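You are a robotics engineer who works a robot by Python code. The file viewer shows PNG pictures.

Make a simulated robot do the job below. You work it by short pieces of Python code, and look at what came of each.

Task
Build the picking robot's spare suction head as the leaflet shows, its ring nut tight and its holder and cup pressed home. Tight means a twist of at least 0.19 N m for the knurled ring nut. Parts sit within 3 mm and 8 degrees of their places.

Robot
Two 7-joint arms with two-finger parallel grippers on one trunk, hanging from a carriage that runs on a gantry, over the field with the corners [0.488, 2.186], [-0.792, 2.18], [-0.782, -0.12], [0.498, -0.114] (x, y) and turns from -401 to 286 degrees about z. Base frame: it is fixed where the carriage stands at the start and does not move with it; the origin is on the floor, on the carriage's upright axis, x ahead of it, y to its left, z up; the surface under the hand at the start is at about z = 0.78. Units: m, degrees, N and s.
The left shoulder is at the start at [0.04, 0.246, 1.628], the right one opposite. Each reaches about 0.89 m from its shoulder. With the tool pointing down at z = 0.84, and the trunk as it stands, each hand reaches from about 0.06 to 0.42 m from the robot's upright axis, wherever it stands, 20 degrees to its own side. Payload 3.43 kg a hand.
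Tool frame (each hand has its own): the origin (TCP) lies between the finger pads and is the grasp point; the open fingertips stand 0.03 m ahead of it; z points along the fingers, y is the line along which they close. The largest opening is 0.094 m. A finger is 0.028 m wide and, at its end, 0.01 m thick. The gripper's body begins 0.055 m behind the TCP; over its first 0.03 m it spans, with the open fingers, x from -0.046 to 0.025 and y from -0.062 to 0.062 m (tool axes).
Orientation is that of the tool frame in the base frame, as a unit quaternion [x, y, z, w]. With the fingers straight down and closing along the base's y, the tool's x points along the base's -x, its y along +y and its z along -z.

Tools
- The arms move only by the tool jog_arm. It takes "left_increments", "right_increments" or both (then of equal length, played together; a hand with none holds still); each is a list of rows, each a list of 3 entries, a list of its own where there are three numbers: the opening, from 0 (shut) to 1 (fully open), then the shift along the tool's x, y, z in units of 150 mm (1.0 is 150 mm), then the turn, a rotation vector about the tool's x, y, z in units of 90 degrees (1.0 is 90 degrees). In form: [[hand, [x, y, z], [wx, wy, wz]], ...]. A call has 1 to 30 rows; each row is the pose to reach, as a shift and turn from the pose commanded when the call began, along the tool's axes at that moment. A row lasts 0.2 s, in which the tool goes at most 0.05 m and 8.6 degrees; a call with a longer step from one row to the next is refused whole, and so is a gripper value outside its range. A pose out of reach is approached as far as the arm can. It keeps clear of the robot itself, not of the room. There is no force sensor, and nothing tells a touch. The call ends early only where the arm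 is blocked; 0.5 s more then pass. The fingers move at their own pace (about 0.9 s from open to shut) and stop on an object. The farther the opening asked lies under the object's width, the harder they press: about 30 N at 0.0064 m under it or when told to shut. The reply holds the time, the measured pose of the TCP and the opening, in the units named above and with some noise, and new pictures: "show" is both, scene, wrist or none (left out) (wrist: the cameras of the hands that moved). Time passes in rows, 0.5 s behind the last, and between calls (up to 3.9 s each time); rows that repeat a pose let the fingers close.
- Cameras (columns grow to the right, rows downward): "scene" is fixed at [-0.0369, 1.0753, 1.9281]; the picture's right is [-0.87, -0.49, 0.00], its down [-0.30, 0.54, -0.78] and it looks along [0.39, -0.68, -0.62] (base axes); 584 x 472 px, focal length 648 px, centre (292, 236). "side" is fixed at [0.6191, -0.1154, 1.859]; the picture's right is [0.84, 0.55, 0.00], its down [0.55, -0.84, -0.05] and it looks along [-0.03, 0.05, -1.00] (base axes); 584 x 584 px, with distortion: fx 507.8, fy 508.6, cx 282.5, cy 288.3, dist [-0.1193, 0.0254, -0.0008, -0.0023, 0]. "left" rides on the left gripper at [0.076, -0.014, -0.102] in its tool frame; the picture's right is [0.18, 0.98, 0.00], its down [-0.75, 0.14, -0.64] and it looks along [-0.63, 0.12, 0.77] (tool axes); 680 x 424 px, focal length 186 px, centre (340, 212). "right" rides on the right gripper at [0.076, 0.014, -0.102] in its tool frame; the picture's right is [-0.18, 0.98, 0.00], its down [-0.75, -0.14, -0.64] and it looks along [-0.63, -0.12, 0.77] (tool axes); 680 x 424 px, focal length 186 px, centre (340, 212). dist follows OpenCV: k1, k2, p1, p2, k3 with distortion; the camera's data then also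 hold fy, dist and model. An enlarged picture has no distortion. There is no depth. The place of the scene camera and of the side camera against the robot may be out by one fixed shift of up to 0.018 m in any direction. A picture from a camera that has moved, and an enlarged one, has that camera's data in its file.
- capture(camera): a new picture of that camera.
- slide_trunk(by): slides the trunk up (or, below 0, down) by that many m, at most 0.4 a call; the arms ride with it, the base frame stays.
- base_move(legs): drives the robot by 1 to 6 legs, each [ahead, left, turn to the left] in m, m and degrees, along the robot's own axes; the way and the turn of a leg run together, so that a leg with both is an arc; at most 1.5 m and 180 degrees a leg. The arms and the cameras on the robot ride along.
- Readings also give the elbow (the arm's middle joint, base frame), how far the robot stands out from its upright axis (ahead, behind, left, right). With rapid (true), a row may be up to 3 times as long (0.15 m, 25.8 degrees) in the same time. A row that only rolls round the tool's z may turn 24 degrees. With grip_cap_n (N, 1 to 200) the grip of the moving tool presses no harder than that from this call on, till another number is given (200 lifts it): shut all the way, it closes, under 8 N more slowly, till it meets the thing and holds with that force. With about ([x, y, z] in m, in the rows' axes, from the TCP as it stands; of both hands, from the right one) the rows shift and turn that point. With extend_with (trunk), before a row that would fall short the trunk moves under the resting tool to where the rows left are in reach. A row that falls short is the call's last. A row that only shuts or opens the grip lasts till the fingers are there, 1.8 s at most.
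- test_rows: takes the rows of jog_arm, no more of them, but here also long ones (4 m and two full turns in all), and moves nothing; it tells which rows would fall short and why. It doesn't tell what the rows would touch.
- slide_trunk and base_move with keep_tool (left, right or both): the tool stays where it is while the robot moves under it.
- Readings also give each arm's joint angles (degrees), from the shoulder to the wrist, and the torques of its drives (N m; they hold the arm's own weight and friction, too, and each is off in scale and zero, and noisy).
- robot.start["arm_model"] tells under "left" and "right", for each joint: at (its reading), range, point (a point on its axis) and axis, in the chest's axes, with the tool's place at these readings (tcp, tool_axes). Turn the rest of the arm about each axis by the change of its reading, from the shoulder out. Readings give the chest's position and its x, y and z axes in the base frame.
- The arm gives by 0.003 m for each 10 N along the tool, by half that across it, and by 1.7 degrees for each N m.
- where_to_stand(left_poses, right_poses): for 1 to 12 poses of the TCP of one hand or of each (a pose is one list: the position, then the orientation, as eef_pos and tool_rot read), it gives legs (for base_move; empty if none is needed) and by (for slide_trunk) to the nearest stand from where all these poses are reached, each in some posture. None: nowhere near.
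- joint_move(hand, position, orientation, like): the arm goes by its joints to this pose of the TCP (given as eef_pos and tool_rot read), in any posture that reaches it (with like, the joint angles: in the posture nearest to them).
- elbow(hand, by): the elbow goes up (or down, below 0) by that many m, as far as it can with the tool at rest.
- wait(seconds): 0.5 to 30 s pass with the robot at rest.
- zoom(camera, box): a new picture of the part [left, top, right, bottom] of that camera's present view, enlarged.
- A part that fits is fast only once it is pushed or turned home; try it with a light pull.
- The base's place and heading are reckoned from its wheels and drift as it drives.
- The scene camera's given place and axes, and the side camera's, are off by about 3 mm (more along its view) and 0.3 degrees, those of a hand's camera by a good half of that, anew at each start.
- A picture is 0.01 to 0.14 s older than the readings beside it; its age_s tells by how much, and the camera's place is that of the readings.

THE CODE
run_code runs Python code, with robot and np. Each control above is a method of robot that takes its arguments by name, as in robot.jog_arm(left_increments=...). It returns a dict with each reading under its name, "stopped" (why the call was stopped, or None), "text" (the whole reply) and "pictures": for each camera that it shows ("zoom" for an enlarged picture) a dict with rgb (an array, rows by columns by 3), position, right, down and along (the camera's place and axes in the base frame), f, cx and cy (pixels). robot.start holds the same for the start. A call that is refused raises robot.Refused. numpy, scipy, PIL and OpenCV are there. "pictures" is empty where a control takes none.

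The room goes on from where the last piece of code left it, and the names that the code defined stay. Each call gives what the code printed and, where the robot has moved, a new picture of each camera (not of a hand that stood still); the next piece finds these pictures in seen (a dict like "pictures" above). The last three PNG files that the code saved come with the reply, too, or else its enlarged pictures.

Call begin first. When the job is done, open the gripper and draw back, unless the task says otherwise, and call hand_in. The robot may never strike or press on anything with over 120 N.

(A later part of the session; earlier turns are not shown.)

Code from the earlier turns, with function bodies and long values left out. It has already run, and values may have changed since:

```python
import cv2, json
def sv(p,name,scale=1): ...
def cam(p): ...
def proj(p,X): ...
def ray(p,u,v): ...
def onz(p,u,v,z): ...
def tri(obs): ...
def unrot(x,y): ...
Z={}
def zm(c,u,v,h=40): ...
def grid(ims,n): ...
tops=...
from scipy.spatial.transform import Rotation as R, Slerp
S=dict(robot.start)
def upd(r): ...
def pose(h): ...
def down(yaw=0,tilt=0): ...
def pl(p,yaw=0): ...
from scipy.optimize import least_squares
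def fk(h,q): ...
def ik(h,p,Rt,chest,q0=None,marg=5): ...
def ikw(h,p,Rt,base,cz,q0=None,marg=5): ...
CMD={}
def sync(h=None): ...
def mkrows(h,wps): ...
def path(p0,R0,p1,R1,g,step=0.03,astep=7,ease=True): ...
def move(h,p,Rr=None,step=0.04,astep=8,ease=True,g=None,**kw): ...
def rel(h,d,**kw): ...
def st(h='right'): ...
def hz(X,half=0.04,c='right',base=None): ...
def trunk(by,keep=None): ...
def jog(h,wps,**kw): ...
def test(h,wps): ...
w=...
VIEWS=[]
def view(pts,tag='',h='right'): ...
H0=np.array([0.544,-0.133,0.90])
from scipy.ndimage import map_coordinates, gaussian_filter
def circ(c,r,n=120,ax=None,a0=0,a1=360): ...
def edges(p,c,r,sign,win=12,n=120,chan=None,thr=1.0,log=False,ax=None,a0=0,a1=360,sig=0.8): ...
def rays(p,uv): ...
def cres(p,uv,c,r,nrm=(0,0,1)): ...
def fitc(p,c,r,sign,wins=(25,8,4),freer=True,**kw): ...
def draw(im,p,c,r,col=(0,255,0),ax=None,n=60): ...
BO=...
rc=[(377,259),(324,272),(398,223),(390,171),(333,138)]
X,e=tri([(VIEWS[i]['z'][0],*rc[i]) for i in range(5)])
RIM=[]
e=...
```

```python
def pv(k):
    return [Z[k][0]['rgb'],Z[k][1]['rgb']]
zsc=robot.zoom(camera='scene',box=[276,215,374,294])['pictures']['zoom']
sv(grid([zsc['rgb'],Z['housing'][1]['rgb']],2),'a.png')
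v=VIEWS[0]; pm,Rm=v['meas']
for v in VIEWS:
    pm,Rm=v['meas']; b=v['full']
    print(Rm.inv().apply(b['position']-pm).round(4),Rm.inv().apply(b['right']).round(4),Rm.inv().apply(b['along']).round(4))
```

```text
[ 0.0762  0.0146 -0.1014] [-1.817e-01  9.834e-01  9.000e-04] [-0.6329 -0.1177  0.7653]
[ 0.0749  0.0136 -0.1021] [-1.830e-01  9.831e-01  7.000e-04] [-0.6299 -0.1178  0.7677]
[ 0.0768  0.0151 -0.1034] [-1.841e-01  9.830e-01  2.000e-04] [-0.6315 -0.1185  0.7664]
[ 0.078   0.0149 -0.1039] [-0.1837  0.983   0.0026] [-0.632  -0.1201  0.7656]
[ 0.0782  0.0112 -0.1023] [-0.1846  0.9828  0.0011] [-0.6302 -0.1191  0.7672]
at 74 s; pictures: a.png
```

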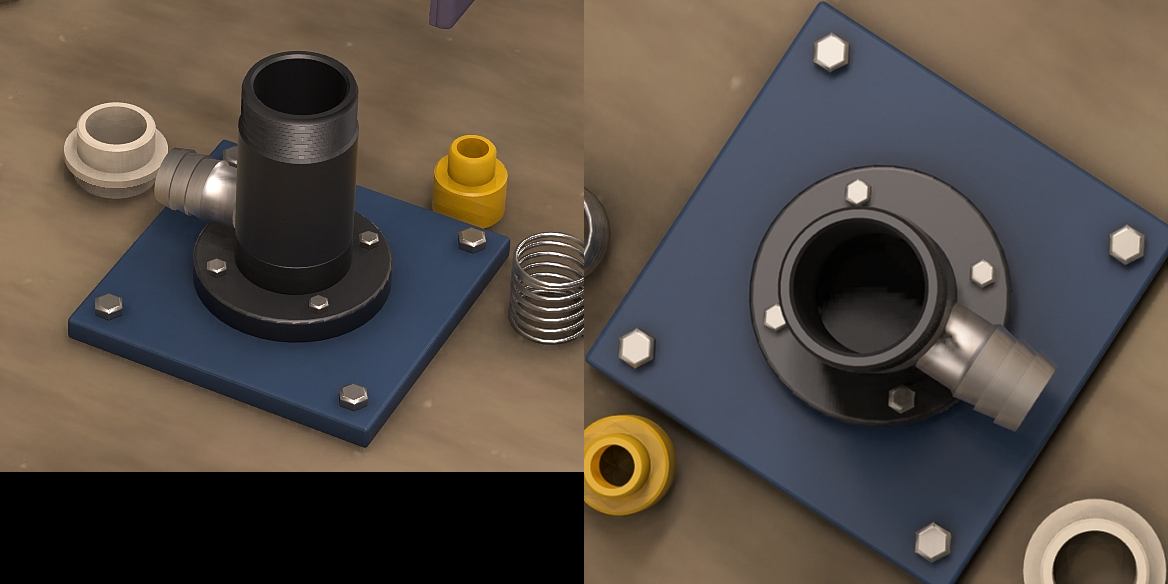

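```python
def adj(p,d):
    "camera p moved by d=[t(3),rotvec(3)] (world axes, about camera centre)"
    q=dict(p);Rr=R.from_rotvec(d[3:6]);q['position']=p['position']+d[:3]
    for k in('right','down','along'): q[k]=Rr.apply(p[k])
    return q
def refine_bolt(p,uv,rad):
    im=p['rgb'].astype(float);u,v=uv
    for it in range(3):
        yy,xx=np.mgrid[:im.shape[0],:im.shape[1]]; d=np.hypot(xx+.5-u,yy+.5-v)
        top=np.median(im[...,0][d<rad*0.5]); m=(d<rad*1.25)&(im[...,0]>min(top*0.75,105))&(im[...,0]>im[...,2]*0.98)
        m=cv2.morphologyEx(m.astype(np.uint8),cv2.MORPH_CLOSE,np.ones((3,3),np.uint8))>0
        u,v=(xx[m]+.5).mean(),(yy[m]+.5).mean()
    return u,v
sgn={'A':(-1,-1),'B':(-1,1),'C':(1,1),'D':(1,-1)}
zside=Z['housing'][1]
FB=[(zsc,{'A':(472,236),'B':(353,393),'C':(108,302)}),(zside,{'A':(52,348),'B':(246,52),'C':(543,244),'D':(349,542)})]
c,r,e_sc,f=fitc(zsc,onz(zsc,299,85,0.8925),0.021,1,wins=(5,3),log=True);print(c,r,f)
c,r,e_sd,f=fitc(zside,onz(zside,276,288,0.8925),0.021,1,wins=(6,3),log=True);print(c,r,f)
def model(x):
    hc=x[:3];rb=x[3];a=x[4];zb=x[5];th=x[6]
    B={k:np.r_[hc[:2]+R.from_euler('z',th).apply([s[0]*a,s[1]*a,0])[:2],zb] for k,s in sgn.items()}
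    return hc,rb,B
def res(x):
    hc,rb,B=model(x);o=[]
    for i in range(5):
        d=x[7+6*i:13+6*i]
        for j in(0,1):
            p=adj(VIEWS[i]['z'][j],d)
            for b,uv in BO[i][j].items(): o+=list((proj(p,B[b])-uv-0.5)/1.0)
        o+=list(cres(adj(VIEWS[i]['z'][0],d),RIM[i],hc,rb)/0.0003)
        o+=list(d[:3]/0.0015)+list(d[3:]/np.radians(0.2))
    for k,(p0,bo) in enumerate(FB):
        d=x[37+6*k:43+6*k].copy(); o+=list(d[:3]/0.003)+list(d[3:]/np.radians(0.3)); d[:3]+=x[49:52]
        p=adj(p0,d)
        for b,uv in bo.items(): o+=list((proj(p,B[b])-uv-0.5)/1.0)
        o+=list(cres(p,[e_sc,e_sd][k],hc,rb)/0.0006)
    o+=list(x[49:52]/0.015)
    return np.array(o)
x0=np.r_[0.5473,-0.1231,0.8997,0.021,0.06,0.8035,0,np.zeros(45)]
s=least_squares(res,x0,x_scale=1e-3); X=s.x; print(X[:7].round(4),s.cost,X[49:].round(4)); print(X[37:49].round(4))
CR=np.array([[-0.1835,0.983,0],[-0.753,-0.1405,-0.643],[-0.632,-0.118,0.766]])
for i in range(5):
    v=VIEWS[i];p=adj(v['full'],X[7+6*i:13+6*i]);Rc=R.from_matrix(np.stack([p['right'],p['down'],p['along']],1))
    for nm in('cmd','meas'):
        pm,Rm=v[nm]; print(v['tag'],nm,(Rm.inv().apply(p['position']-pm)*1000).round(1),np.degrees((Rm.inv()*Rc*R.from_matrix(CR.T).inv()).as_rotvec()).round(2),end=' | ')
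    print((X[7+6*i:10+6*i]*1000).round(1),np.degrees(X[10+6*i:13+6*i]).round(2))
```

```text
[ 0.54236535 -0.13311812  0.8925    ] 0.02043015112485164 0.975
[ 0.54513548 -0.13255265  0.8925    ] 0.02185733849105694 1.0
[ 0.5471 -0.1229  0.9037  0.0206  0.06    0.8017  0.0053] 153.68881709580452 [ 0.0016  0.0082 -0.0266]
[ 0.0001 -0.0003 -0.0004 -0.0163 -0.0072  0.0032 -0.0001  0.0007 -0.0006
  0.0004  0.0028  0.0024]
h40 cmd [  75.6   17.6 -103.2] [-0.01  0.46  0.18] | h40 meas [  74.7   16.2 -101.1] [ 0.17  0.29 -0.05] | [ 0.2  2.3 -0.3] [-0.3   0.19 -0.05]
h90 cmd [  76.4   16.6 -103.9] [0.3  0.07 0.18] | h90 meas [  76.2   16.1 -104.7] [0.3  0.07 0.02] | [-2.5 -1.3  2.6] [ 0.09 -0.29 -0.04]
h0 cmd [  77.8   16.5 -100.9] [0.01 0.15 0.08] | h0 meas [  76.4   16.3 -102.3] [ 0.12  0.38 -0.04] | [ 0.4  1.2 -1.1] [-0.12  0.34  0.07]
h-45 cmd [  77.2   14.  -100.8] [-0.    0.45 -0.09] | h-45 meas [  77.7   14.6 -102.4] [ 0.12  0.15 -0.01] | [ 0.  -0.5 -1.5] [0.12 0.09 0.03]
h-90 cmd [  76.1   12.8 -100.7] [-0.15  0.5  -0.09] | h-90 meas [  76.4   13.1 -102.9] [0.09 0.42 0.08] | [ 1.9 -1.8  0.5] [ 0.29  0.05 -0.01]
at 74 s; pictures: none, as the robot has not moved
```

```python
RC0=R.from_matrix(CR.T); TC0=np.array([0.076,0.014,-0.102])
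def camfrom(p,pt,Rt,he):
    q=dict(p);Rc=(Rt*R.from_rotvec(he[3:6])*RC0).as_matrix()
    q['position']=pt+Rt.apply(TC0+he[:3]);q['right'],q['down'],q['along']=Rc.T;return q
def res2(x,src='meas'):
    hc,rb,B=model(x);o=[];he=x[37:43]
    for i in range(5):
        d=x[7+6*i:13+6*i];pm,Rm=VIEWS[i][src];pt=pm+d[:3];Rt=R.from_rotvec(d[3:])*Rm
        for j in(0,1):
            p=camfrom(VIEWS[i]['z'][j],pt,Rt,he)
            for b,uv in BO[i][j].items(): o+=list((proj(p,B[b])-uv-0.5)/0.8)
        o+=list(cres(camfrom(VIEWS[i]['z'][0],pt,Rt,he),RIM[i],hc,rb)/0.0003)
        o+=list(d[:3]/0.0007)+list(d[3:]/np.radians(0.12))
    o+=list(he[:3]/0.002)+list(he[3:]/np.radians(0.25))
    return np.array(o)
for src in('cmd','meas'):
    s=least_squares(res2,np.r_[X[:7],np.zeros(36)],x_scale=1e-3,args=(src,)); Y=s.x
    sd=np.sqrt(np.diag(np.linalg.inv(s.jac.T@s.jac)))
    print(src,Y[:7].round(4),sd[:7].round(4),round(s.cost,1),'he',(Y[37:40]*1000).round(1),(sd[37:40]*1000).round(1),np.degrees(Y[40:43]).round(2))
    for i in range(5): print('   ',(Y[7+6*i:10+6*i]*1000).round(1),np.degrees(Y[10+6*i:13+6*i]).round(2))
```

```text
cmd [ 0.5477 -0.1252  0.9298  0.0175  0.0511  0.8432  0.0064] [0.0004 0.0005 0.0062 0.0007 0.0021 0.0097 0.0045] 93.5 he [-8.2 -1.1 -0. ] [1.8 0.6 2. ] [ 0.07  0.31 -0.01]
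    [-0.1  1.   0.8] [-0.11  0.15 -0.1 ]
    [ 0.5 -0.3  1.5] [ 0.2  -0.22 -0.1 ]
    [ 0.1  0.4 -0.6] [ 0.02 -0.11 -0.01]
    [-0.2 -0.6 -0.9] [0.1  0.04 0.1 ]
    [-0.3 -0.5 -0.9] [ 0.15 -0.13  0.11]
meas [ 0.5473 -0.1253  0.9252  0.018   0.0525  0.836   0.0053] [0.0004 0.0005 0.0062 0.0007 0.0021 0.0098 0.0045] 88.2 he [-7.2 -1.1 -0.1] [1.8 0.6 2. ] [ 0.19  0.28 -0.01]
    [ 0.8  0.7 -1.6] [-0.06  0.04  0.02]
    [-0.2 -0.7  1.5] [ 0.14 -0.11 -0.03]
    [ 0.2  0.4 -0.3] [0.04 0.12 0.03]
    [-0.2 -0.1  0.1] [-0.03 -0.07  0.02]
    [-0.6 -0.3  0.4] [ 0.14 -0.03 -0.05]
at 74 s; pictures: none, as the robot has not moved
```

```python
hc0=np.array([0.5473,-0.124,0.902])
B0={k:np.array([0.5473+0.06*s[0],-0.124+0.06*s[1],0.801]) for k,s in sgn.items()}
for p,yaw in [((0.60,-0.10,1.05),0),((0.52,-0.14,1.04),30),((0.558,-0.118,0.945),30),((0.53,-0.124,0.975),150),((0.535,-0.13,1.03),175)]:
    if yaw==150: move('right',[0.547,-0.124,0.975],down(90))
    move('right',p,down(yaw)); upd(robot.wait(seconds=0.5)); st()
    view([(hc0,0.035),(hc0+[0,0,-0.1],0.135 if p[2]<1 else 0.12)],'h%d'%yaw)
move('right',[0.547,-0.124,1.0],down(90)); move('right',[0.547,-0.124,1.0],down(30))
ims=[]
for v in VIEWS[5:]:
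    im=v['z'][1]['rgb'].copy()
    for k in B0: draw(im,v['z'][1],B0[k],0.004)
    draw(im,v['z'][1],hc0,0.0207); ims.append(im)
sv(grid(ims,2),'a.png')
```

```text
right p [ 0.6    -0.0993  1.0498] err mm [ 0.   0.7 -0.2] rot err [ 0.11  0.   -0.11] w 0.0939 cz 1.4984 
   q [-2.4, -10.1, 38.1, 115.5, -20.4, -108.5, 20.7] tq [4.49, 3.85, -0.98, 6.55, 0.02, 0.0, 0.04]
Traceback (most recent call last):
  File "code29", line 5, in <module>
    move('right',p,down(yaw)); upd(robot.wait(seconds=0.5)); st()
    ~~~~^^^^^^^^^^^^^^^^^^^^^
  File "code9", line 30, in move
    return jog(h,path(*CMD[h],p,Rr,GRIP[h] if g is None else g,step,astep,ease),**kw)
  File "code17", line 9, in jog
    sync(h); raise RuntimeError(str((r.get('stopped'),short)))
             ^^^^^^^^^^^^^^^^^^^^^^^^^^^^^^^^^^^^^^^^^^^^^^^^^
RuntimeError: (None, [('right hand out of reach, approached as far as the arm can', "row 1 (row 1: the arm would meet the robot's body; short by 0.007 m and 2.0 degrees)")])
at 80 s; pictures: scene, right, side, 155_zoom.png, 156_zoom.png
```

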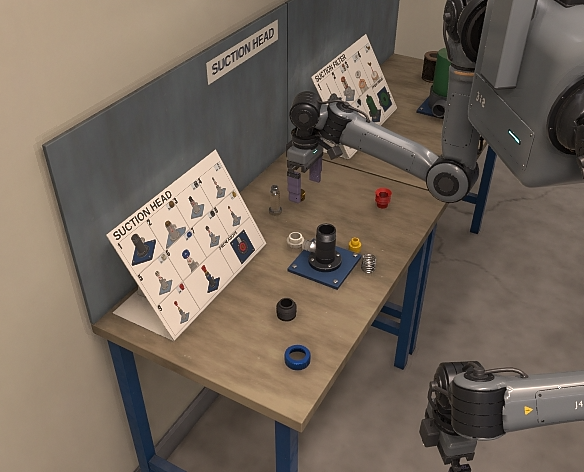

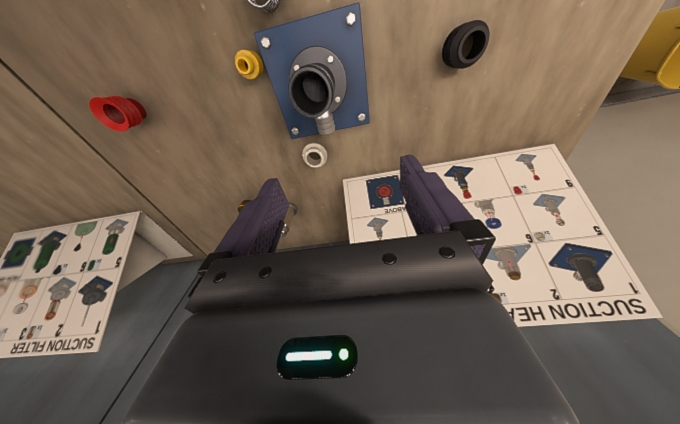

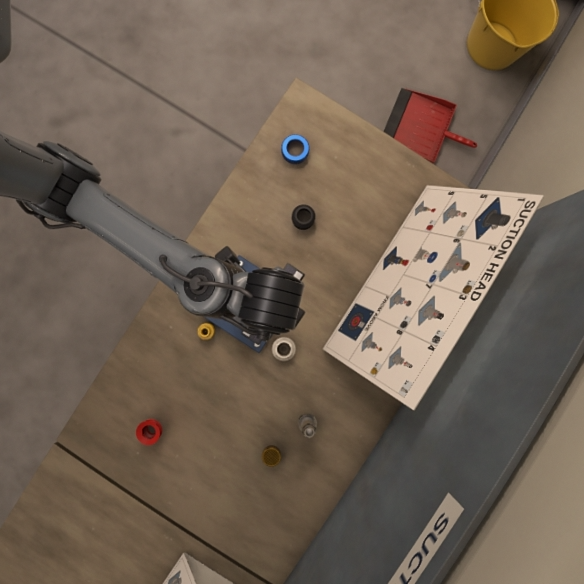

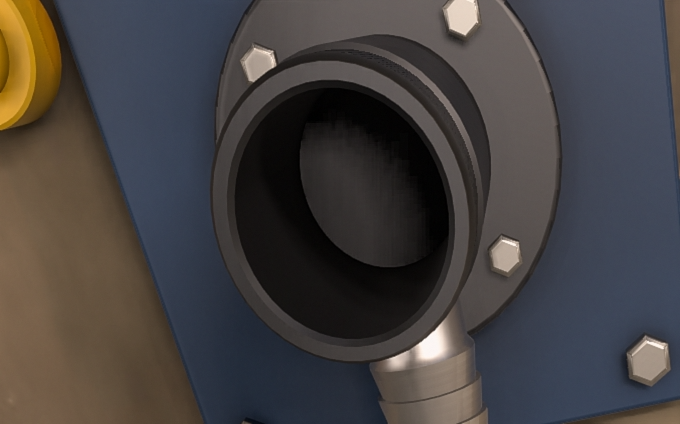

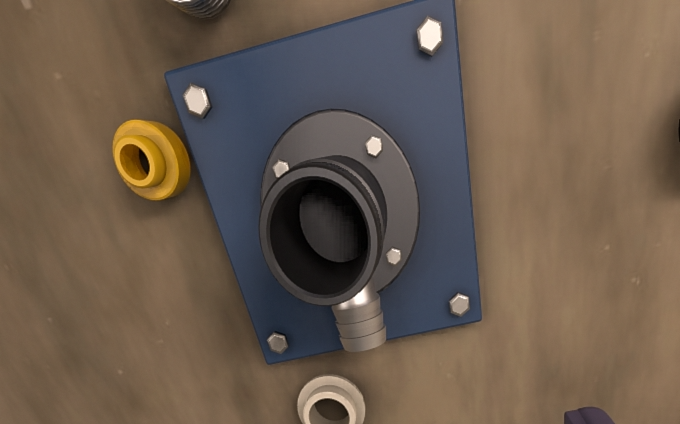

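```python
st()
move('right',CMD['right'][0]+[0,0,-0.05]); trunk(0.05); st()
for p,yaw in [((0.52,-0.14,1.04),30),((0.558,-0.118,0.945),30),((0.53,-0.124,0.975),150),((0.535,-0.13,1.03),175)]:
    if yaw==150: move('right',[0.547,-0.124,0.975],down(90))
    move('right',p,down(yaw)); upd(robot.wait(seconds=0.5)); st()
    view([(hc0,0.035),(hc0+[0,0,-0.1],0.135 if p[2]<1 else 0.12)],'h%d'%yaw)
move('right',[0.547,-0.124,1.0],down(90)); move('right',[0.547,-0.124,1.0],down(30))
ims=[]
for v in VIEWS[5:]:
    im=v['z'][1]['rgb'].copy()
    for k in B0: draw(im,v['z'][1],B0[k],0.004)
    draw(im,v['z'][1],hc0,0.0207); ims.append(im)
sv(grid(ims,2),'a.png')
```

```text
right p [ 0.6    -0.0993  1.0497] err mm [0. 0. 0.] rot err [0. 0. 0.] w 0.0939 cz 1.4984 
   q [-2.4, -10.1, 38.1, 115.5, -20.4, -108.5, 20.7] tq [4.82, 4.21, -0.98, 6.58, -0.01, 0.02, 0.02]
right p [ 0.5999 -0.103   1.0513] err mm [-0.1 -3.7  1.6] rot err [0. 0. 0.] w 0.0939 cz 1.5477 
   q [-4.9, -8.7, 37.3, 109.0, -21.3, -100.6, 23.1] tq [4.69, 4.1, -0.42, 6.69, 0.03, -0.11, -0.02]
right p [ 0.5182 -0.1436  1.0407] err mm [-1.8 -3.6  0.7] rot err [ 0.06 -0.22  0.27] w 0.0939 cz 1.5488 
   q [-22.5, -9.8, 26.3, 119.9, 17.7, -95.6, -36.0] tq [1.33, 3.5, 0.19, 6.6, 0.03, -0.01, 0.05]
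right p [ 0.5547 -0.1201  0.9447] err mm [-3.3 -2.1 -0.3] rot err [ 0.06 -0.22  0.27] w 0.0939 cz 1.5488 
   q [-12.6, -9.9, 29.0, 98.1, 16.2, -81.8, -36.9] tq [2.59, 2.33, -0.27, 6.68, 0.01, 0.01, 0.03]
right p [ 0.5297 -0.1277  0.9756] err mm [-0.3 -3.7  0.6] rot err [ 0.19 -0.17 -0.02] w 0.0939 cz 1.5488 
   q [-15.8, -9.7, 39.3, 105.4, -44.2, -85.9, -106.1] tq [2.02, 3.18, 0.05, 6.4, 0.02, 0.05, 0.02]
right p [ 0.5336 -0.1333  1.0309] err mm [-1.4 -3.3  0.9] rot err [ 0.    0.   -0.04] w 0.0939 cz 1.5483 
   q [-17.6, -12.6, 33.3, 116.4, -4.5, -94.9, -166.0] tq [1.66, 3.38, -0.07, 6.66, -0.03, 0.05, 0.09]
at 102 s; pictures: scene, right, left, side, a.png
```

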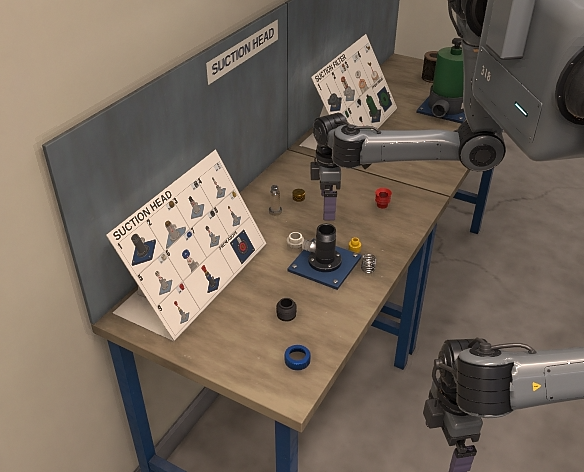

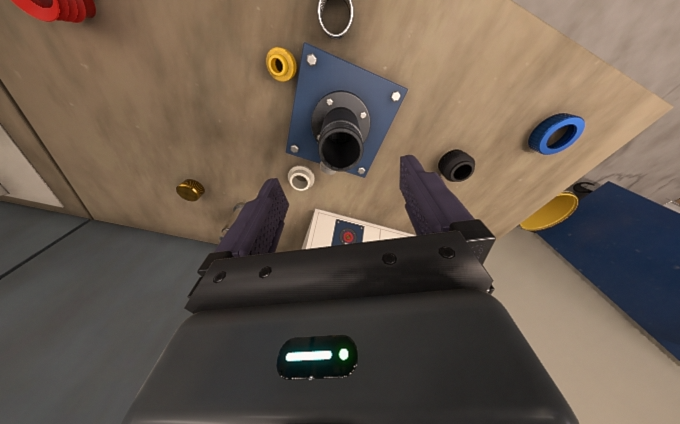

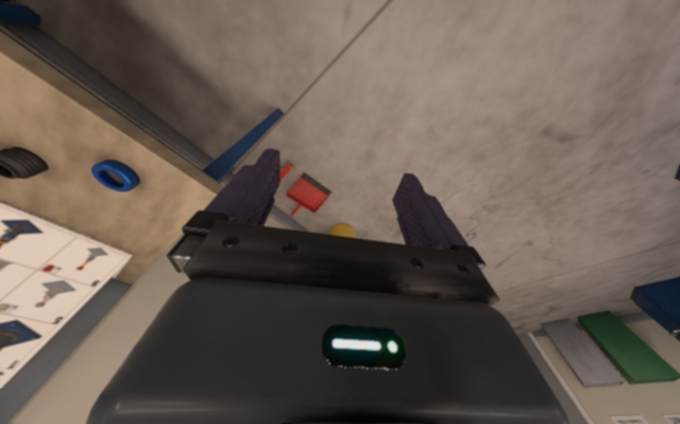

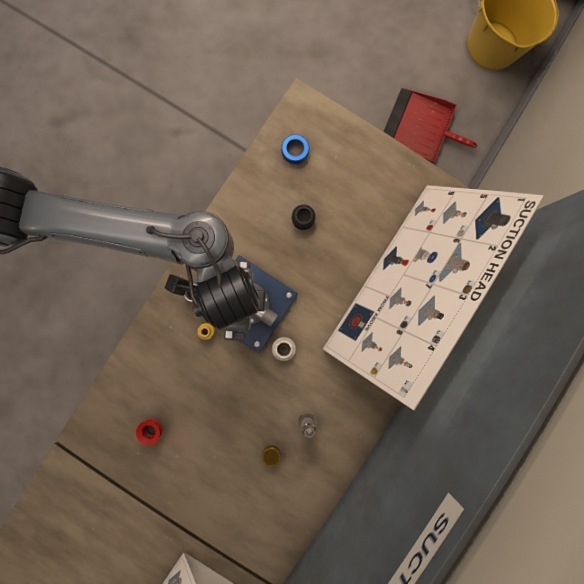

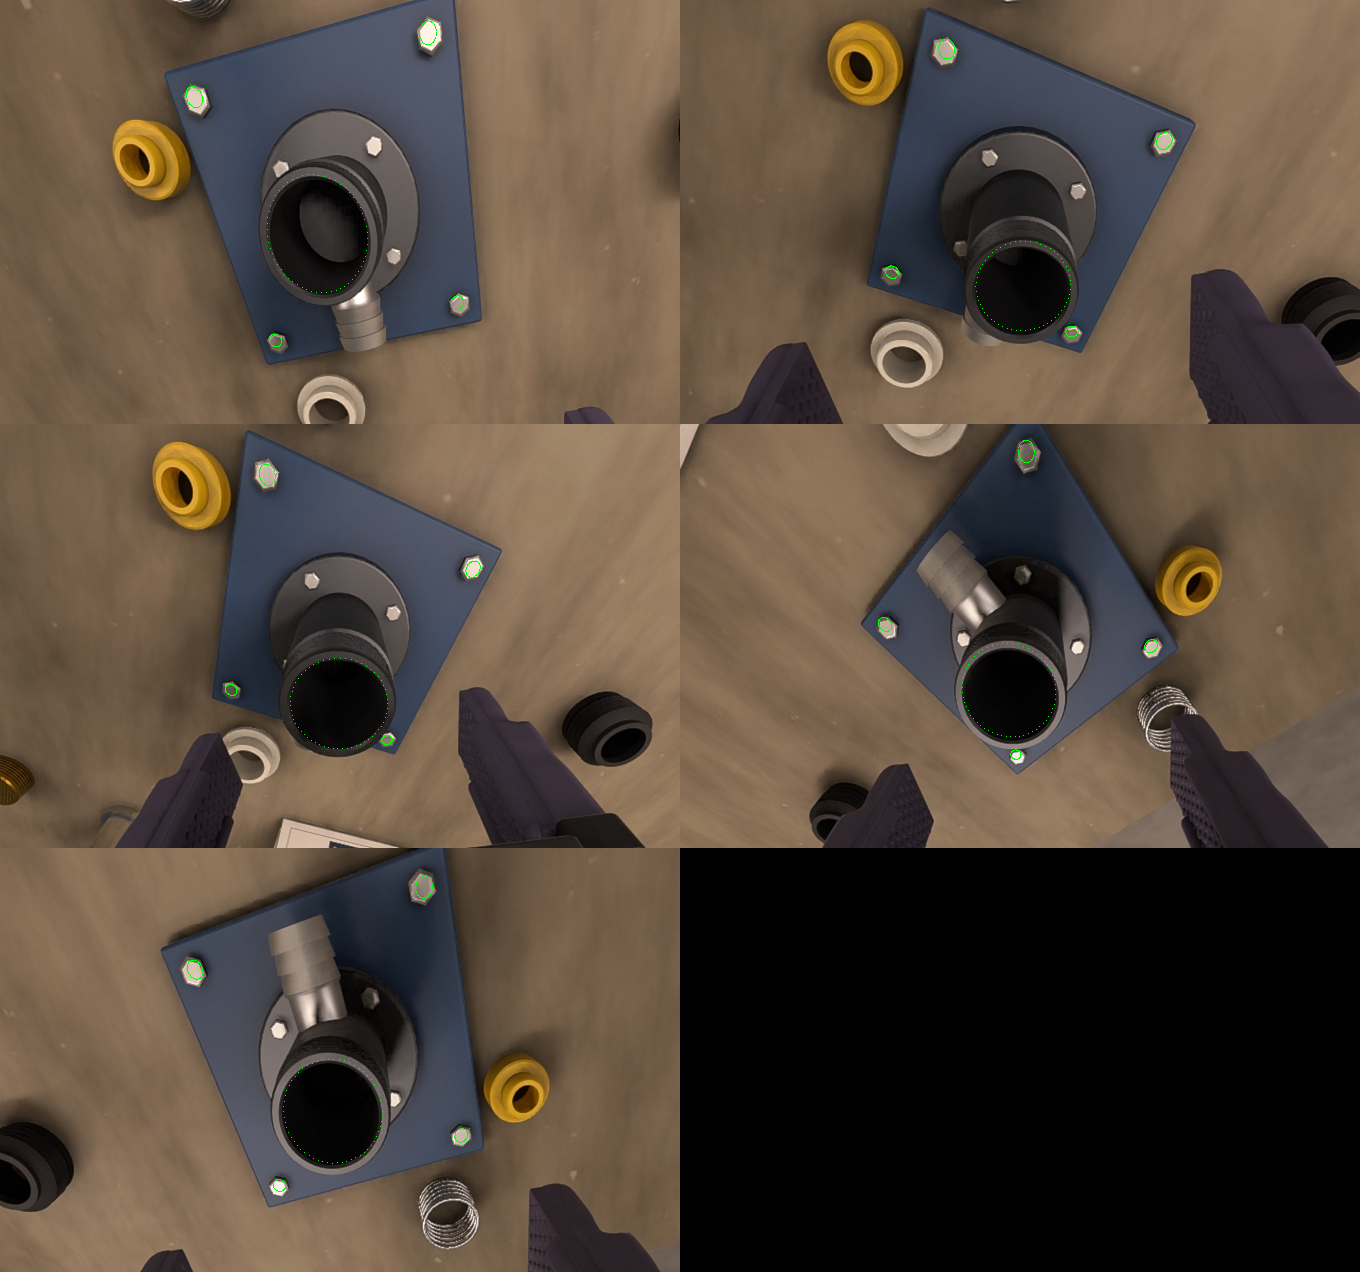

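```python
def find_bolt(p,Xb):
    uv=proj(p,Xb);d=(Xb-p['position'])@p['along'];rad=0.0062*p['f']/d
    im=p['rgb'].astype(float);Hh,Ww=im.shape[:2]
    if not(rad*1.6<uv[0]<Ww-rad*1.6 and rad*1.6<uv[1]<Hh-rad*1.6): return None
    yy,xx=np.mgrid[:Hh,:Ww];u,v=uv
    for it in range(3):
        Xc=onz(p,u,v,Xb[2]);m=np.zeros((Hh,Ww),np.uint8);cv2.fillPoly(m,[np.round(proj(p,circ(Xc,0.0078,30))-.5).astype(np.int32)],1)
        dd=np.hypot(xx+.5-u,yy+.5-v);top=np.median(im[...,0][dd<rad*0.35])
        mm=(m>0)&(im[...,0]>min(top*0.8,110))&(im[...,0]>im[...,2]*0.99)
        mm=cv2.morphologyEx(mm.astype(np.uint8),cv2.MORPH_CLOSE,np.ones((3,3),np.uint8))
        if mm.sum()<10: return None
        u,v=(xx[mm>0]+.5).mean(),(yy[mm>0]+.5).mean()
    return np.array([u,v])
def feats(v,hc,B):
    ob=[]
    for p in v['z']:
        for k in B:
            uv=find_bolt(p,B[k])
            if uv is not None: ob.append((p,k,uv))
    p=v['z'][0]; c,r,e,f=fitc(p,hc,0.0207,1,log=True,wins=(25,8,4))
    v['bolts']=ob;v['rim']=e;return c,r,f
for v in VIEWS: print(v['tag'],feats(v,hc0,B0),len(v['bolts']))
NV=len(VIEWS)
def vres(v,pt,Rt,he,hc,rb,B):
    o=[]
    for p0,k,uv in v['bolts']:
        p=camfrom(p0,pt,Rt,he); o+=list((proj(p,B[k])-uv)/0.7)
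    p=camfrom(v['z'][0],pt,Rt,he)
    o+=list(cres(p,v['rim'],hc,rb)/np.linalg.norm(hc-p['position'])*0.18/0.0002)
    return o
def res3(x):
    hc,rb,B=model(x);o=[];he=x[7:13]
    for i,v in enumerate(VIEWS[:NV]):
        d=x[13+6*i:19+6*i];pm,Rm=v['meas']
        o+=vres(v,pm+d[:3],R.from_rotvec(d[3:])*Rm,he,hc,rb,B)
        o+=list(d[:3]/0.0008)+list(d[3:]/np.radians(0.15))
    return np.array(o+list(he[:3]/0.002)+list(he[3:]/np.radians(0.25)))
s=least_squares(res3,np.r_[hc0,0.0207,0.06,0.801,0.005,np.zeros(6+6*NV)],x_scale=1e-3,loss='soft_l1',f_scale=2); Y=s.x
sd=np.sqrt(np.diag(np.linalg.inv(s.jac.T@s.jac)))
print(Y[:7].round(4),sd[:7].round(4),round(s.cost,1),len(s.fun),'\nhe',(Y[7:10]*1000).round(1),(sd[7:10]*1000).round(1),np.degrees(Y[10:13]).round(2))
for i in range(NV):
    v=VIEWS[i];print(v['tag'],'true-meas',(Y[13+6*i:16+6*i]*1000).round(1),np.degrees(Y[16+6*i:19+6*i]).round(2),'true-cmd',((Y[13+6*i:16+6*i]+v['meas'][0]-v['cmd'][0])*1000).round(1),np.degrees((R.from_rotvec(Y[16+6*i:19+6*i])*v['meas'][1]*v['cmd'][1].inv()).as_rotvec()).round(2))
```

```text
h40 (array([ 0.54825839, -0.12371986,  0.902     ]), np.float64(0.020924582884760585), np.float64(0.8181818181818182)) 4
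h90 (array([ 0.54854036, -0.12223712,  0.902     ]), np.float64(0.0203783131447898), np.float64(1.0)) 6
h0 (array([ 0.54881709, -0.12396993,  0.902     ]), np.float64(0.020998087774663683), np.float64(0.8256880733944955)) 5
h-45 (array([ 0.54790812, -0.12357253,  0.902     ]), np.float64(0.021019045368866566), np.float64(0.8846153846153846)) 4
h-90 (array([ 0.54519517, -0.12237183,  0.902     ]), np.float64(0.020844668114524727), np.float64(0.8125)) 5
h0 (array([ 0.54816648, -0.12328761,  0.902     ]), np.float64(0.020831010303210315), np.float64(0.8627450980392157)) 5
h30 (array([ 0.54959463, -0.12374352,  0.902     ]), np.float64(0.020873847421018835), np.float64(0.7864077669902912)) 6
h30 (array([ 0.54758069, -0.12459042,  0.902     ]), np.float64(0.02075486638572623), np.float64(0.8440366972477065)) 6
h150 (array([ 0.5448962 , -0.12195286,  0.902     ]), np.float64(0.02125933491041162), np.float64(0.8018018018018018)) 5
h175 (array([ 0.54569455, -0.12209953,  0.902     ]), np.float64(0.021254093445151338), np.float64(0.8301886792452831)) 6
[ 0.5479 -0.1238  0.9001  0.0211  0.0616  0.7947  0.0075] [0.0003 0.0003 0.0025 0.0002 0.0005 0.0031 0.0042] 296.3 1078 
he [ 0.9  1.1 -0.1] [0.6 0.4 2. ] [ 0.16  0.29 -0.05]
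h40 true-meas [ 0.5  0.9 -0.7] [-0.16 -0.05  0.03] true-cmd [-1.4  1.2  1.1] [-0.13  0.2  -0.2 ]
h90 true-meas [-0.4 -1.2  3.6] [ 0.02 -0.24  0.05] true-cmd [-0.7 -1.4  2.8] [ 0.02 -0.24 -0.12]
h0 true-meas [-0.1  0.5  0.2] [0.03 0.06 0.  ] true-cmd [-1.1  0.8 -0.9] [ 0.14 -0.17 -0.11]
h-45 true-meas [-0.5 -0.2  0.6] [ 0.08 -0.14  0.04] true-cmd [-0.8 -0.4 -1.4] [ 0.38 -0.01  0.12]
h-90 true-meas [-1.  -0.3  0.4] [ 0.21 -0.15  0.05] true-cmd [-0.6 -0.5 -1.9] [ 0.29 -0.39  0.21]
h0 true-meas [ 0.1 -0.3 -0.1] [ 0.08  0.03 -0.03] true-cmd [ 0.1  0.4 -0.3] [ 0.19  0.03 -0.15]
h30 true-meas [0.1 0.2 1. ] [0.02 0.05 0.  ] true-cmd [-1.7 -3.4  1.7] [ 0.08 -0.18  0.27]
h30 true-meas [ 0.4  0.7 -0.1] [ 0.    0.06 -0.03] true-cmd [-2.9 -1.4 -0.4] [ 0.06 -0.16  0.23]
h150 true-meas [-0.1 -0.1 -2.6] [ 0.18  0.05 -0.09] true-cmd [-0.4 -3.8 -2. ] [ 0.37 -0.12 -0.1 ]
h175 true-meas [ 1.2 -0.1 -2.6] [ 0.09  0.14 -0.01] true-cmd [-0.2 -3.4 -1.7] [ 0.09  0.14 -0.05]
at 102 s; pictures: none, as the robot has not moved
```

```python
HE=Y[7:13].copy(); HC,RB,BB=model(Y); HC=HC.copy()
CMD['right']=(CMD['right'][0]+[-0.0008,-0.003,0.0005],CMD['right'][1])
def cp(p):
    return camfrom(p,*pose('right'),HE)
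# fixed cameras
c,r,e_sd,f=fitc(zside,onz(zside,276,288,0.8925),0.021,1,wins=(6,3),log=True)
FT={}
for k,(a,b,r) in tops.items():
    if k!='housing': FT[k]=((a[0]+92,a[1]+36),(b[0]+92,b[1]+92))
def resf(x):
    o=[]
    for k,(p0,bo) in enumerate(FB):
        d=x[6*k:6*k+6].copy(); o+=list(d[:3]/0.003)+list(d[3:]/np.radians(0.3)); d[:3]+=x[12:15]
        p=adj(p0,d)
        for b,uv in bo.items(): o+=list((proj(p,BB[b])-uv-0.5)/0.7)
        o+=list((proj(p,HC+[0,0,0.001])-[(299.5,86),(276.5,288.5)][k])/0.7)
    for nm,(a,b) in FT.items():
        ps=[adj(Z[nm][k],np.r_[x[6*k:6*k+3]+x[12:15],x[6*k+3:6*k+6]]) for k in(0,1)]
        d0=ray(ps[0],*a);d1=ray(ps[1],*b);n=np.cross(d0,d1);o.append((ps[0]['position']-ps[1]['position'])@n/np.linalg.norm(n)/0.0005)
    return np.array(o+list(x[12:]/0.012))
s=least_squares(resf,np.zeros(15),x_scale=1e-3);print(s.x.round(4),s.fun.round(1))
FD={'scene':np.r_[s.x[:3]+s.x[12:],s.x[3:6]],'side':np.r_[s.x[6:9]+s.x[12:],s.x[9:12]]}
fx=lambda p,c:adj(p,FD[c])
PT={}
for nm,(a,b) in FT.items():
    PT[nm],e=tri([(fx(Z[nm][0],'scene'),*a),(fx(Z[nm][1],'side'),*b)]);print(nm,PT[nm].round(4),np.round(e,4))
BASE=(0.0805,0.0,39.7)
for nm,yaw in [('filter',50),('spring',30),('plunger',30),('bush',30),('nut',60),('boot',60),('holder',30),('cup',0)]:
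    print(nm,[(cz,round(e,0),q[[3,5]].round(0).tolist()) for cz in(1.40,1.44,1.48,1.52) for q,e,_ in [ikw('right',PT[nm]+[0,0,0.015],down(yaw),BASE,cz)]])
```

```text
[-0.0001  0.0023  0.0025 -0.0015  0.0003  0.004   0.0001 -0.0016 -0.0021
  0.0007 -0.0026  0.0051 -0.0007  0.01    0.0067] [-0.   0.8  0.8 -0.3  0.1  0.8 -1.2  0.1 -0.3  0.1 -0.4  1.5  0.3 -1.5
  0.  -0.5 -0.7  0.1 -0.5  1.  -0.4  0.2  0.4 -0.4 -0.7 -0.2 -0.1  0.3
 -0.4  0.   0.   0.9  0.3 -0.1  0.7  0.1 -0.7  1.3 -0.1  0.8  0.6]
filter [ 0.7637 -0.364   0.8018] [0. 0.]
spring [ 0.439  -0.1691  0.8123] [0.0002 0.0002]
plunger [ 0.7909 -0.2662  0.8693] [0.0001 0.0001]
bush [ 0.6615 -0.1619  0.8081] [0. 0.]
nut [0.4465 0.2094 0.8026] [0.0002 0.0002]
boot [0.543  0.0933 0.8179] [0. 0.]
holder [ 0.5051 -0.221   0.8153] [0.0002 0.0002]
cup [ 0.5231 -0.4588  0.8259] [0.0003 0.0003]
filter [(1.4, np.float64(0.0), [48.0, -76.0]), (1.44, np.float64(0.0), [32.0, -65.0]), (1.48, np.float64(10.0), [10.0, -52.0]), (1.52, np.float64(35.0), [10.0, -48.0])]
spring [(1.4, np.float64(0.0), [116.0, -79.0]), (1.44, np.float64(0.0), [109.0, -74.0]), (1.48, np.float64(0.0), [101.0, -69.0]), (1.52, np.float64(0.0), [92.0, -63.0])]
plunger [(1.4, np.float64(0.0), [65.0, -90.0]), (1.44, np.float64(0.0), [56.0, -83.0]), (1.48, np.float64(0.0), [45.0, -74.0]), (1.52, np.float64(0.0), [27.0, -63.0])]
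bush [(1.4, np.float64(0.0), [87.0, -87.0]), (1.44, np.float64(0.0), [79.0, -81.0]), (1.48, np.float64(0.0), [70.0, -74.0]), (1.52, np.float64(0.0), [58.0, -66.0])]
nut [(1.4, np.float64(0.0), [82.0, -86.0]), (1.44, np.float64(0.0), [73.0, -79.0]), (1.48, np.float64(0.0), [64.0, -72.0]), (1.52, np.float64(0.0), [51.0, -64.0])]
boot [(1.4, np.float64(0.0), [92.0, -89.0]), (1.44, np.float64(0.0), [84.0, -83.0]), (1.48, np.float64(0.0), [75.0, -76.0]), (1.52, np.float64(0.0), [65.0, -69.0])]
holder [(1.4, np.float64(0.0), [109.0, -85.0]), (1.44, np.float64(0.0), [103.0, -79.0]), (1.48, np.float64(0.0), [94.0, -73.0]), (1.52, np.float64(0.0), [85.0, -66.0])]
cup [(1.4, np.float64(0.0), [91.0, -90.0]), (1.44, np.float64(0.0), [83.0, -84.0]), (1.48, np.float64(0.0), [74.0, -76.0]), (1.52, np.float64(0.0), [63.0, -68.0])]
at 102 s; pictures: none, as the robot has not moved
```

```python
def elev(p,c,z0,z1,half=0.035,ppm=6000,gridl=True,zref=0.78):
    "resample picture p on the vertical plane through axis c facing the camera"
    d=np.asarray(c)[:2]-p['position'][:2]; d=d/np.linalg.norm(d); s=np.array([d[1],-d[0],0])
    us=np.arange(-half,half,1/ppm); zs_=np.arange(z1,z0,-1/ppm)
    P=np.array([c[0],c[1],0])+us[None,:,None]*s+zs_[:,None,None]*np.array([0,0,1.])
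    uv=proj(p,P)-0.5
    im=cv2.remap(p['rgb'],uv[...,0].astype(np.float32),uv[...,1].astype(np.float32),cv2.INTER_CUBIC)
    im=(255*(im/255.)**0.75).astype(np.uint8)
    if gridl:
        for mm in range(int(np.ceil((z0-zref)*200))*5,int((z1-zref)*1000)+1,5):
            y=int((z1-zref-mm/1000)*ppm)
            for x in range(0,im.shape[1],6 if mm%10==0 else 18): 
                if 0<=y<im.shape[0]: im[y,x]=(0,255,0)
            if mm%10==0: cv2.putText(im,str(mm),(0,y-2),0,0.4,(255,255,0),1)
        for mm in range(-30,31,5):
            x=int(round((half+mm/1000)*ppm))
            if 0<=x<im.shape[1]: im[::(2 if mm==0 else 6 if mm%10==0 else 18),x]=(0,255,255)
    return im
sv(grid([elev(fx(Z[k][0],'scene'),PT[k],0.76,0.845,0.033,5000) for k in ['filter','spring','bush','nut','boot','holder','cup']],4),'a.png')
sv(grid([elev(fx(Z['plunger'][0],'scene'),PT['plunger'],0.76,0.93),elev(fx(zsc,'scene'),HC,0.76,0.93)],2),'b.png')
```

```text
at 102 s; pictures: a.png, b.png
```

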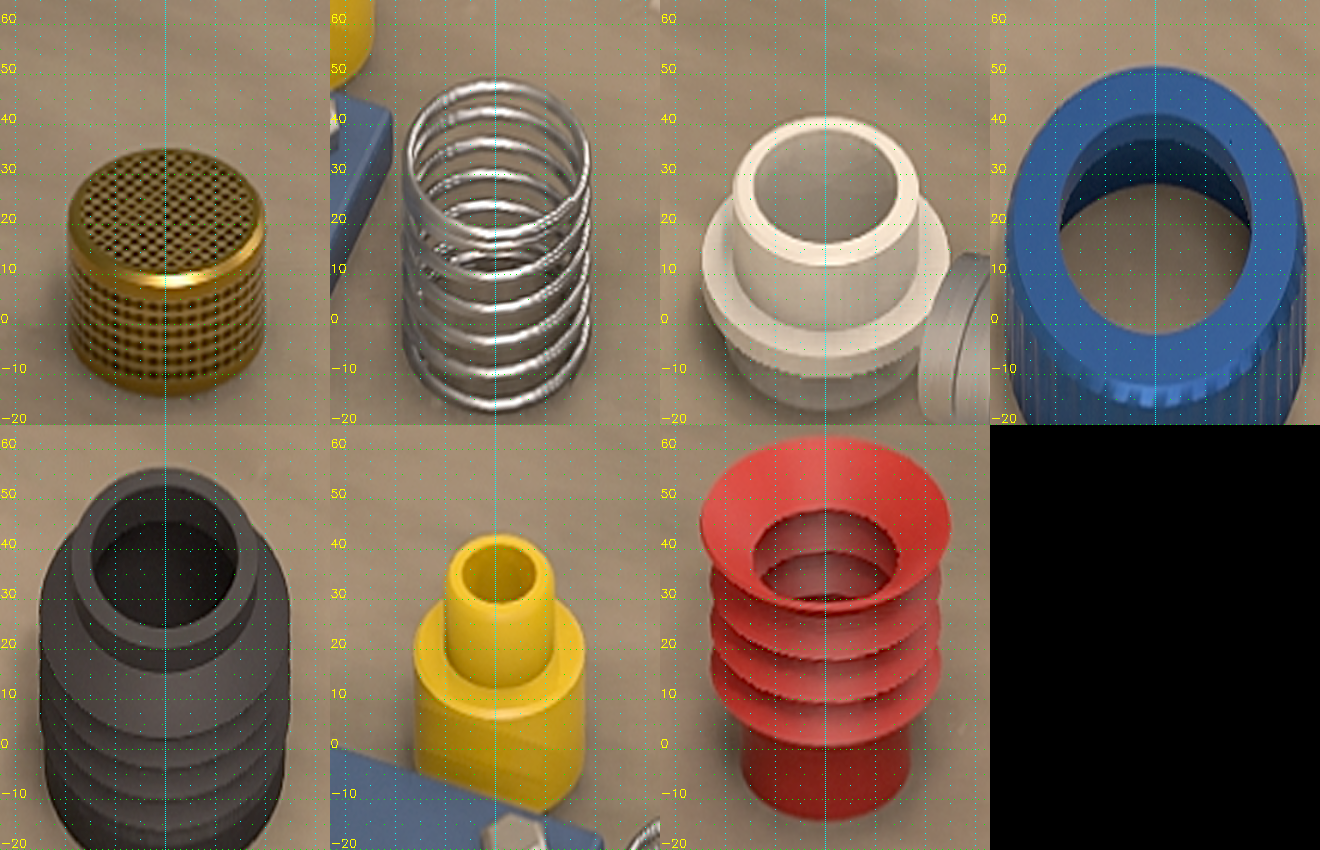

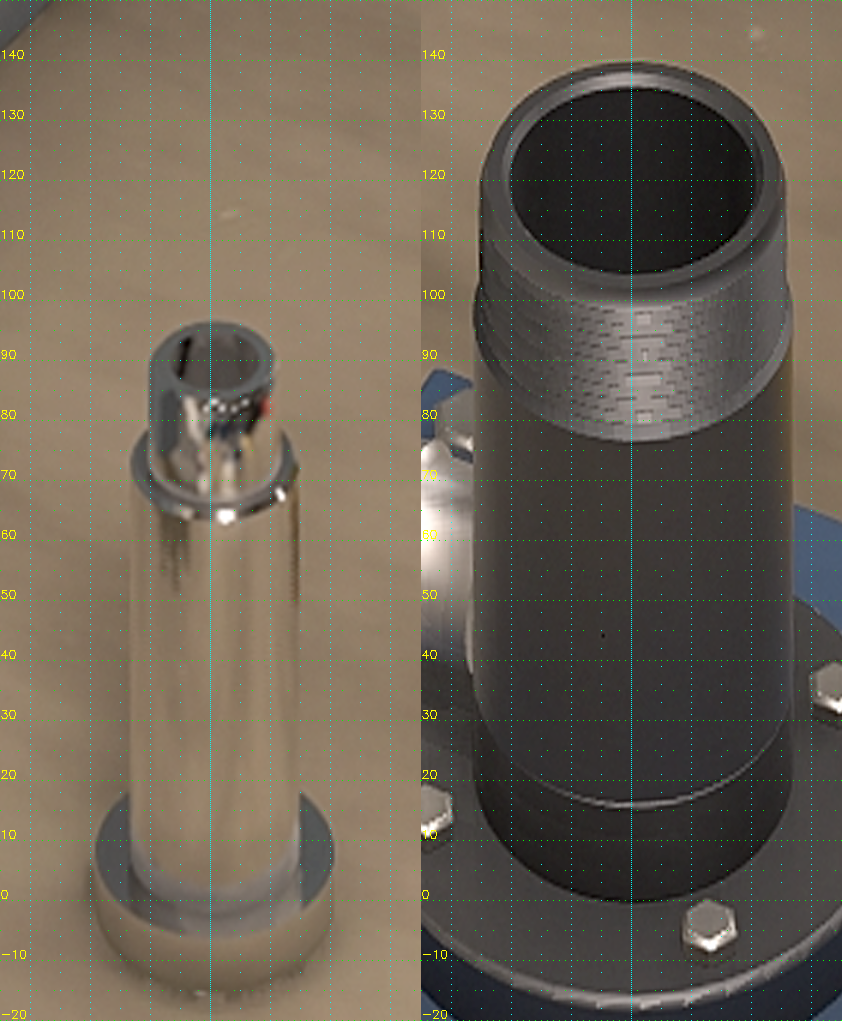

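```python
F=PT['filter']
move('right',[F[0],F[1],1.02],down(50)); trunk(-0.12); st()
move('right',[F[0],F[1],0.865]); upd(robot.wait(seconds=0.5)); st()
p=cp(hz(F,0.035))
YEL=(1,0.3,-1.3)
c,r,e,f=fitc(p,F,0.0195,-1,chan=YEL,wins=(20,8,4)); print(c,r,f)
im=p['rgb'].copy(); draw(im,p,F,0.0197,(255,0,0)); draw(im,p,c,r); sv(im,'a.png',1.5)
```

```text
right p [ 0.7641 -0.3616  0.9009] err mm [0.39 2.44 0.9 ] rot err [-0.06 -0.15  0.05] w 0.0939 cz 1.4273 
   q [16.2, 22.3, 56.2, 59.8, 27.6, -86.5, -96.8] tq [6.45, 21.22, -0.41, 6.31, -0.06, 0.15, -0.01]
right p [ 0.7642 -0.3595  0.8662] err mm [0.49 4.54 1.2 ] rot err [-0.06 -0.15  0.05] w 0.0939 cz 1.4272 
   q [18.3, 22.7, 58.6, 52.3, 24.8, -79.8, -95.9] tq [6.23, 21.19, -0.85, 6.71, 0.01, 0.05, 0.03]
[ 0.76182017 -0.36365684  0.80180627] 0.01842187257229487 0.8032786885245902
at 108 s; pictures: scene, right, left, side, a.png
```

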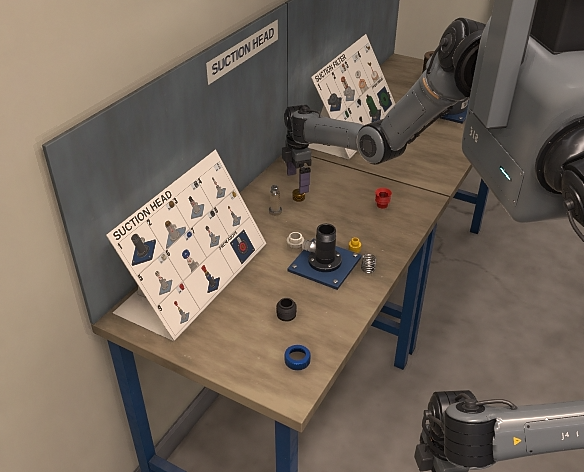

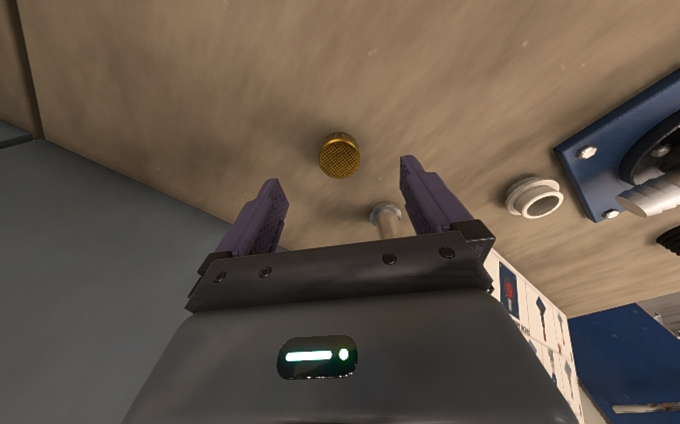

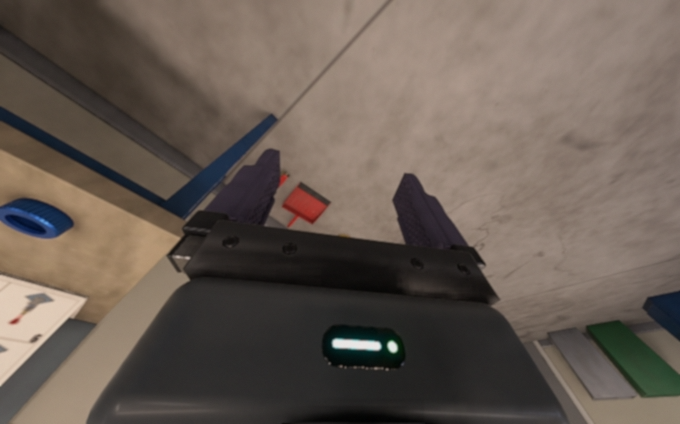

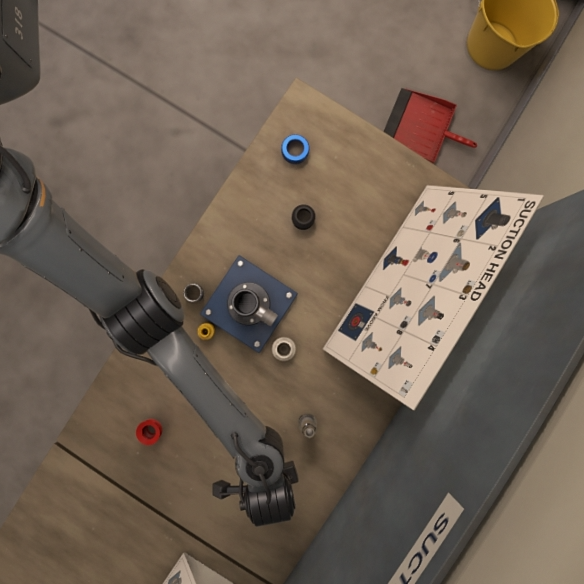

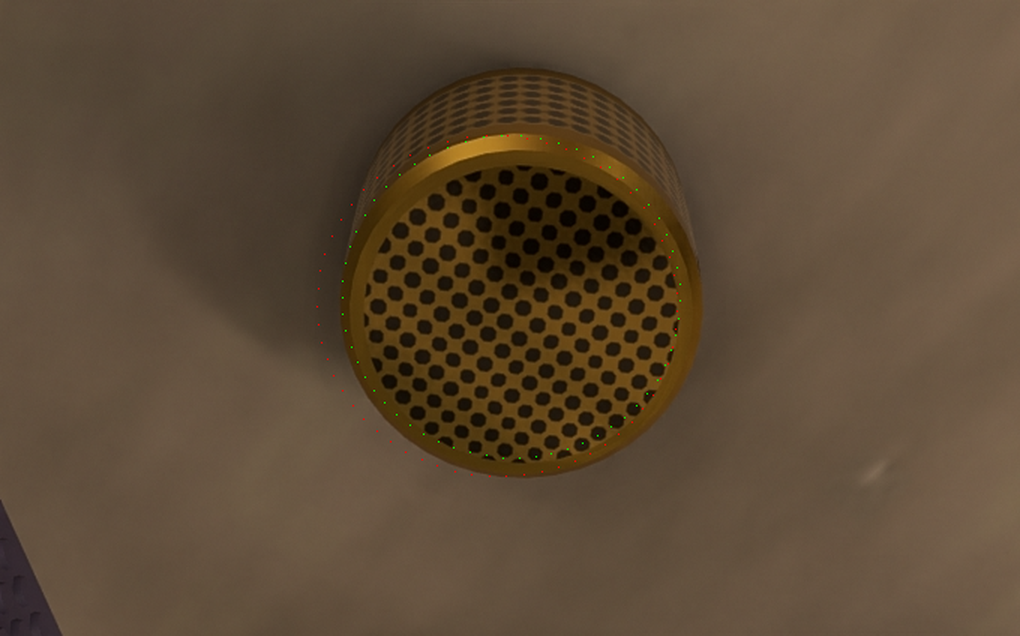

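```python
def chroma(p,fn):
    im=gaussian_filter(p['rgb'].astype(float),(0.6,0.6,0))+4; q=dict(p); g=fn(im[...,0],im[...,1],im[...,2]); q['rgb']=np.stack([g]*3,-1); return q
yel=lambda r,g,b:200*(r-b)/(r+b)
def fitpts(p,pts,z,r0,freer=True):
    pts=np.array(pts,float);c=onz(p,*pts.mean(0),z)
    s=least_squares(lambda x:cres(p,pts,[x[0],x[1],z],x[2] if freer else r0)*1000,[c[0],c[1],r0],x_scale=1e-3)
    return np.array([s.x[0],s.x[1],z]),s.x[2]
c,r=fitpts(p,np.array([(340,300),(703,305),(520,477),(520,134)])/1.5,0.8005,0.0197);print(c,r)
c,r,e,f=fitc(chroma(p,yel),c,r,-1,wins=(4,3),a0=50-100,a1=50+100);print(c,r,f)
def servo(dworld,**kw): return rel('right',dworld,**kw)
def togo(target,**kw):
    "move so that the measured TCP gets to target"
    return rel('right',np.asarray(target)-pose('right')[0],**kw)
Fc=c.copy()
togo([Fc[0],Fc[1],0.835],g=0.7,step=0.015); upd(robot.wait(seconds=0.5)); st()
p=cp(hz(Fc,0.045)); c,r,e,f=fitc(chroma(p,yel),Fc,0.0197,-1,wins=(12,4),a0=50-100,a1=50+100);print(c,r,f)
im=p['rgb'].copy(); draw(im,p,c,r); 
pt,Rt=pose('right')
for sy in(-1,1):
    for sx in (-1,1):
        for zz in (0.03,0.0): cv2.circle(im,tuple(proj(p,pt+Rt.apply([sx*0.014,sy*S['right_grip_width']/2,zz])).astype(int).tolist()),2,(255,0,0),-1)
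sv(im,'a.png',1.5)
def scz(X,half=0.05):
    b=robot.start['pictures']['scene']; return fx(hz(np.asarray(X)-[0.0035,0.0095,0.0105],half,'scene',b),'scene')
q=scz(Fc+[0,0,0.01]); sv(q,'b.png',1.5)
```

```text
[ 0.7624809  -0.36171808  0.8005    ] 0.01997349734058781
[ 0.76246862 -0.36174155  0.8005    ] 0.019956587709903304 1.0
right p [ 0.7626 -0.3631  0.8347] err mm [0.62 3.19 0.9 ] rot err [-0.06 -0.15  0.05] w 0.0659 cz 1.4272 
   q [19.6, 24.1, 61.0, 44.5, 21.7, -73.4, -94.6] tq [6.38, 20.68, -0.85, 6.22, 0.03, 0.03, 0.03]
code25:35: RuntimeWarning: Mean of empty slice.
  return c,r,e[ok],ok.mean()
numpy/_core/_methods.py:144: RuntimeWarning: invalid value encountered in scalar divide
  ret = ret.dtype.type(ret / rcount)
[ 0.76246862 -0.36174155  0.8005    ] 0.0197 nan
at 110 s; pictures: scene, right, side, a.png, b.png
```

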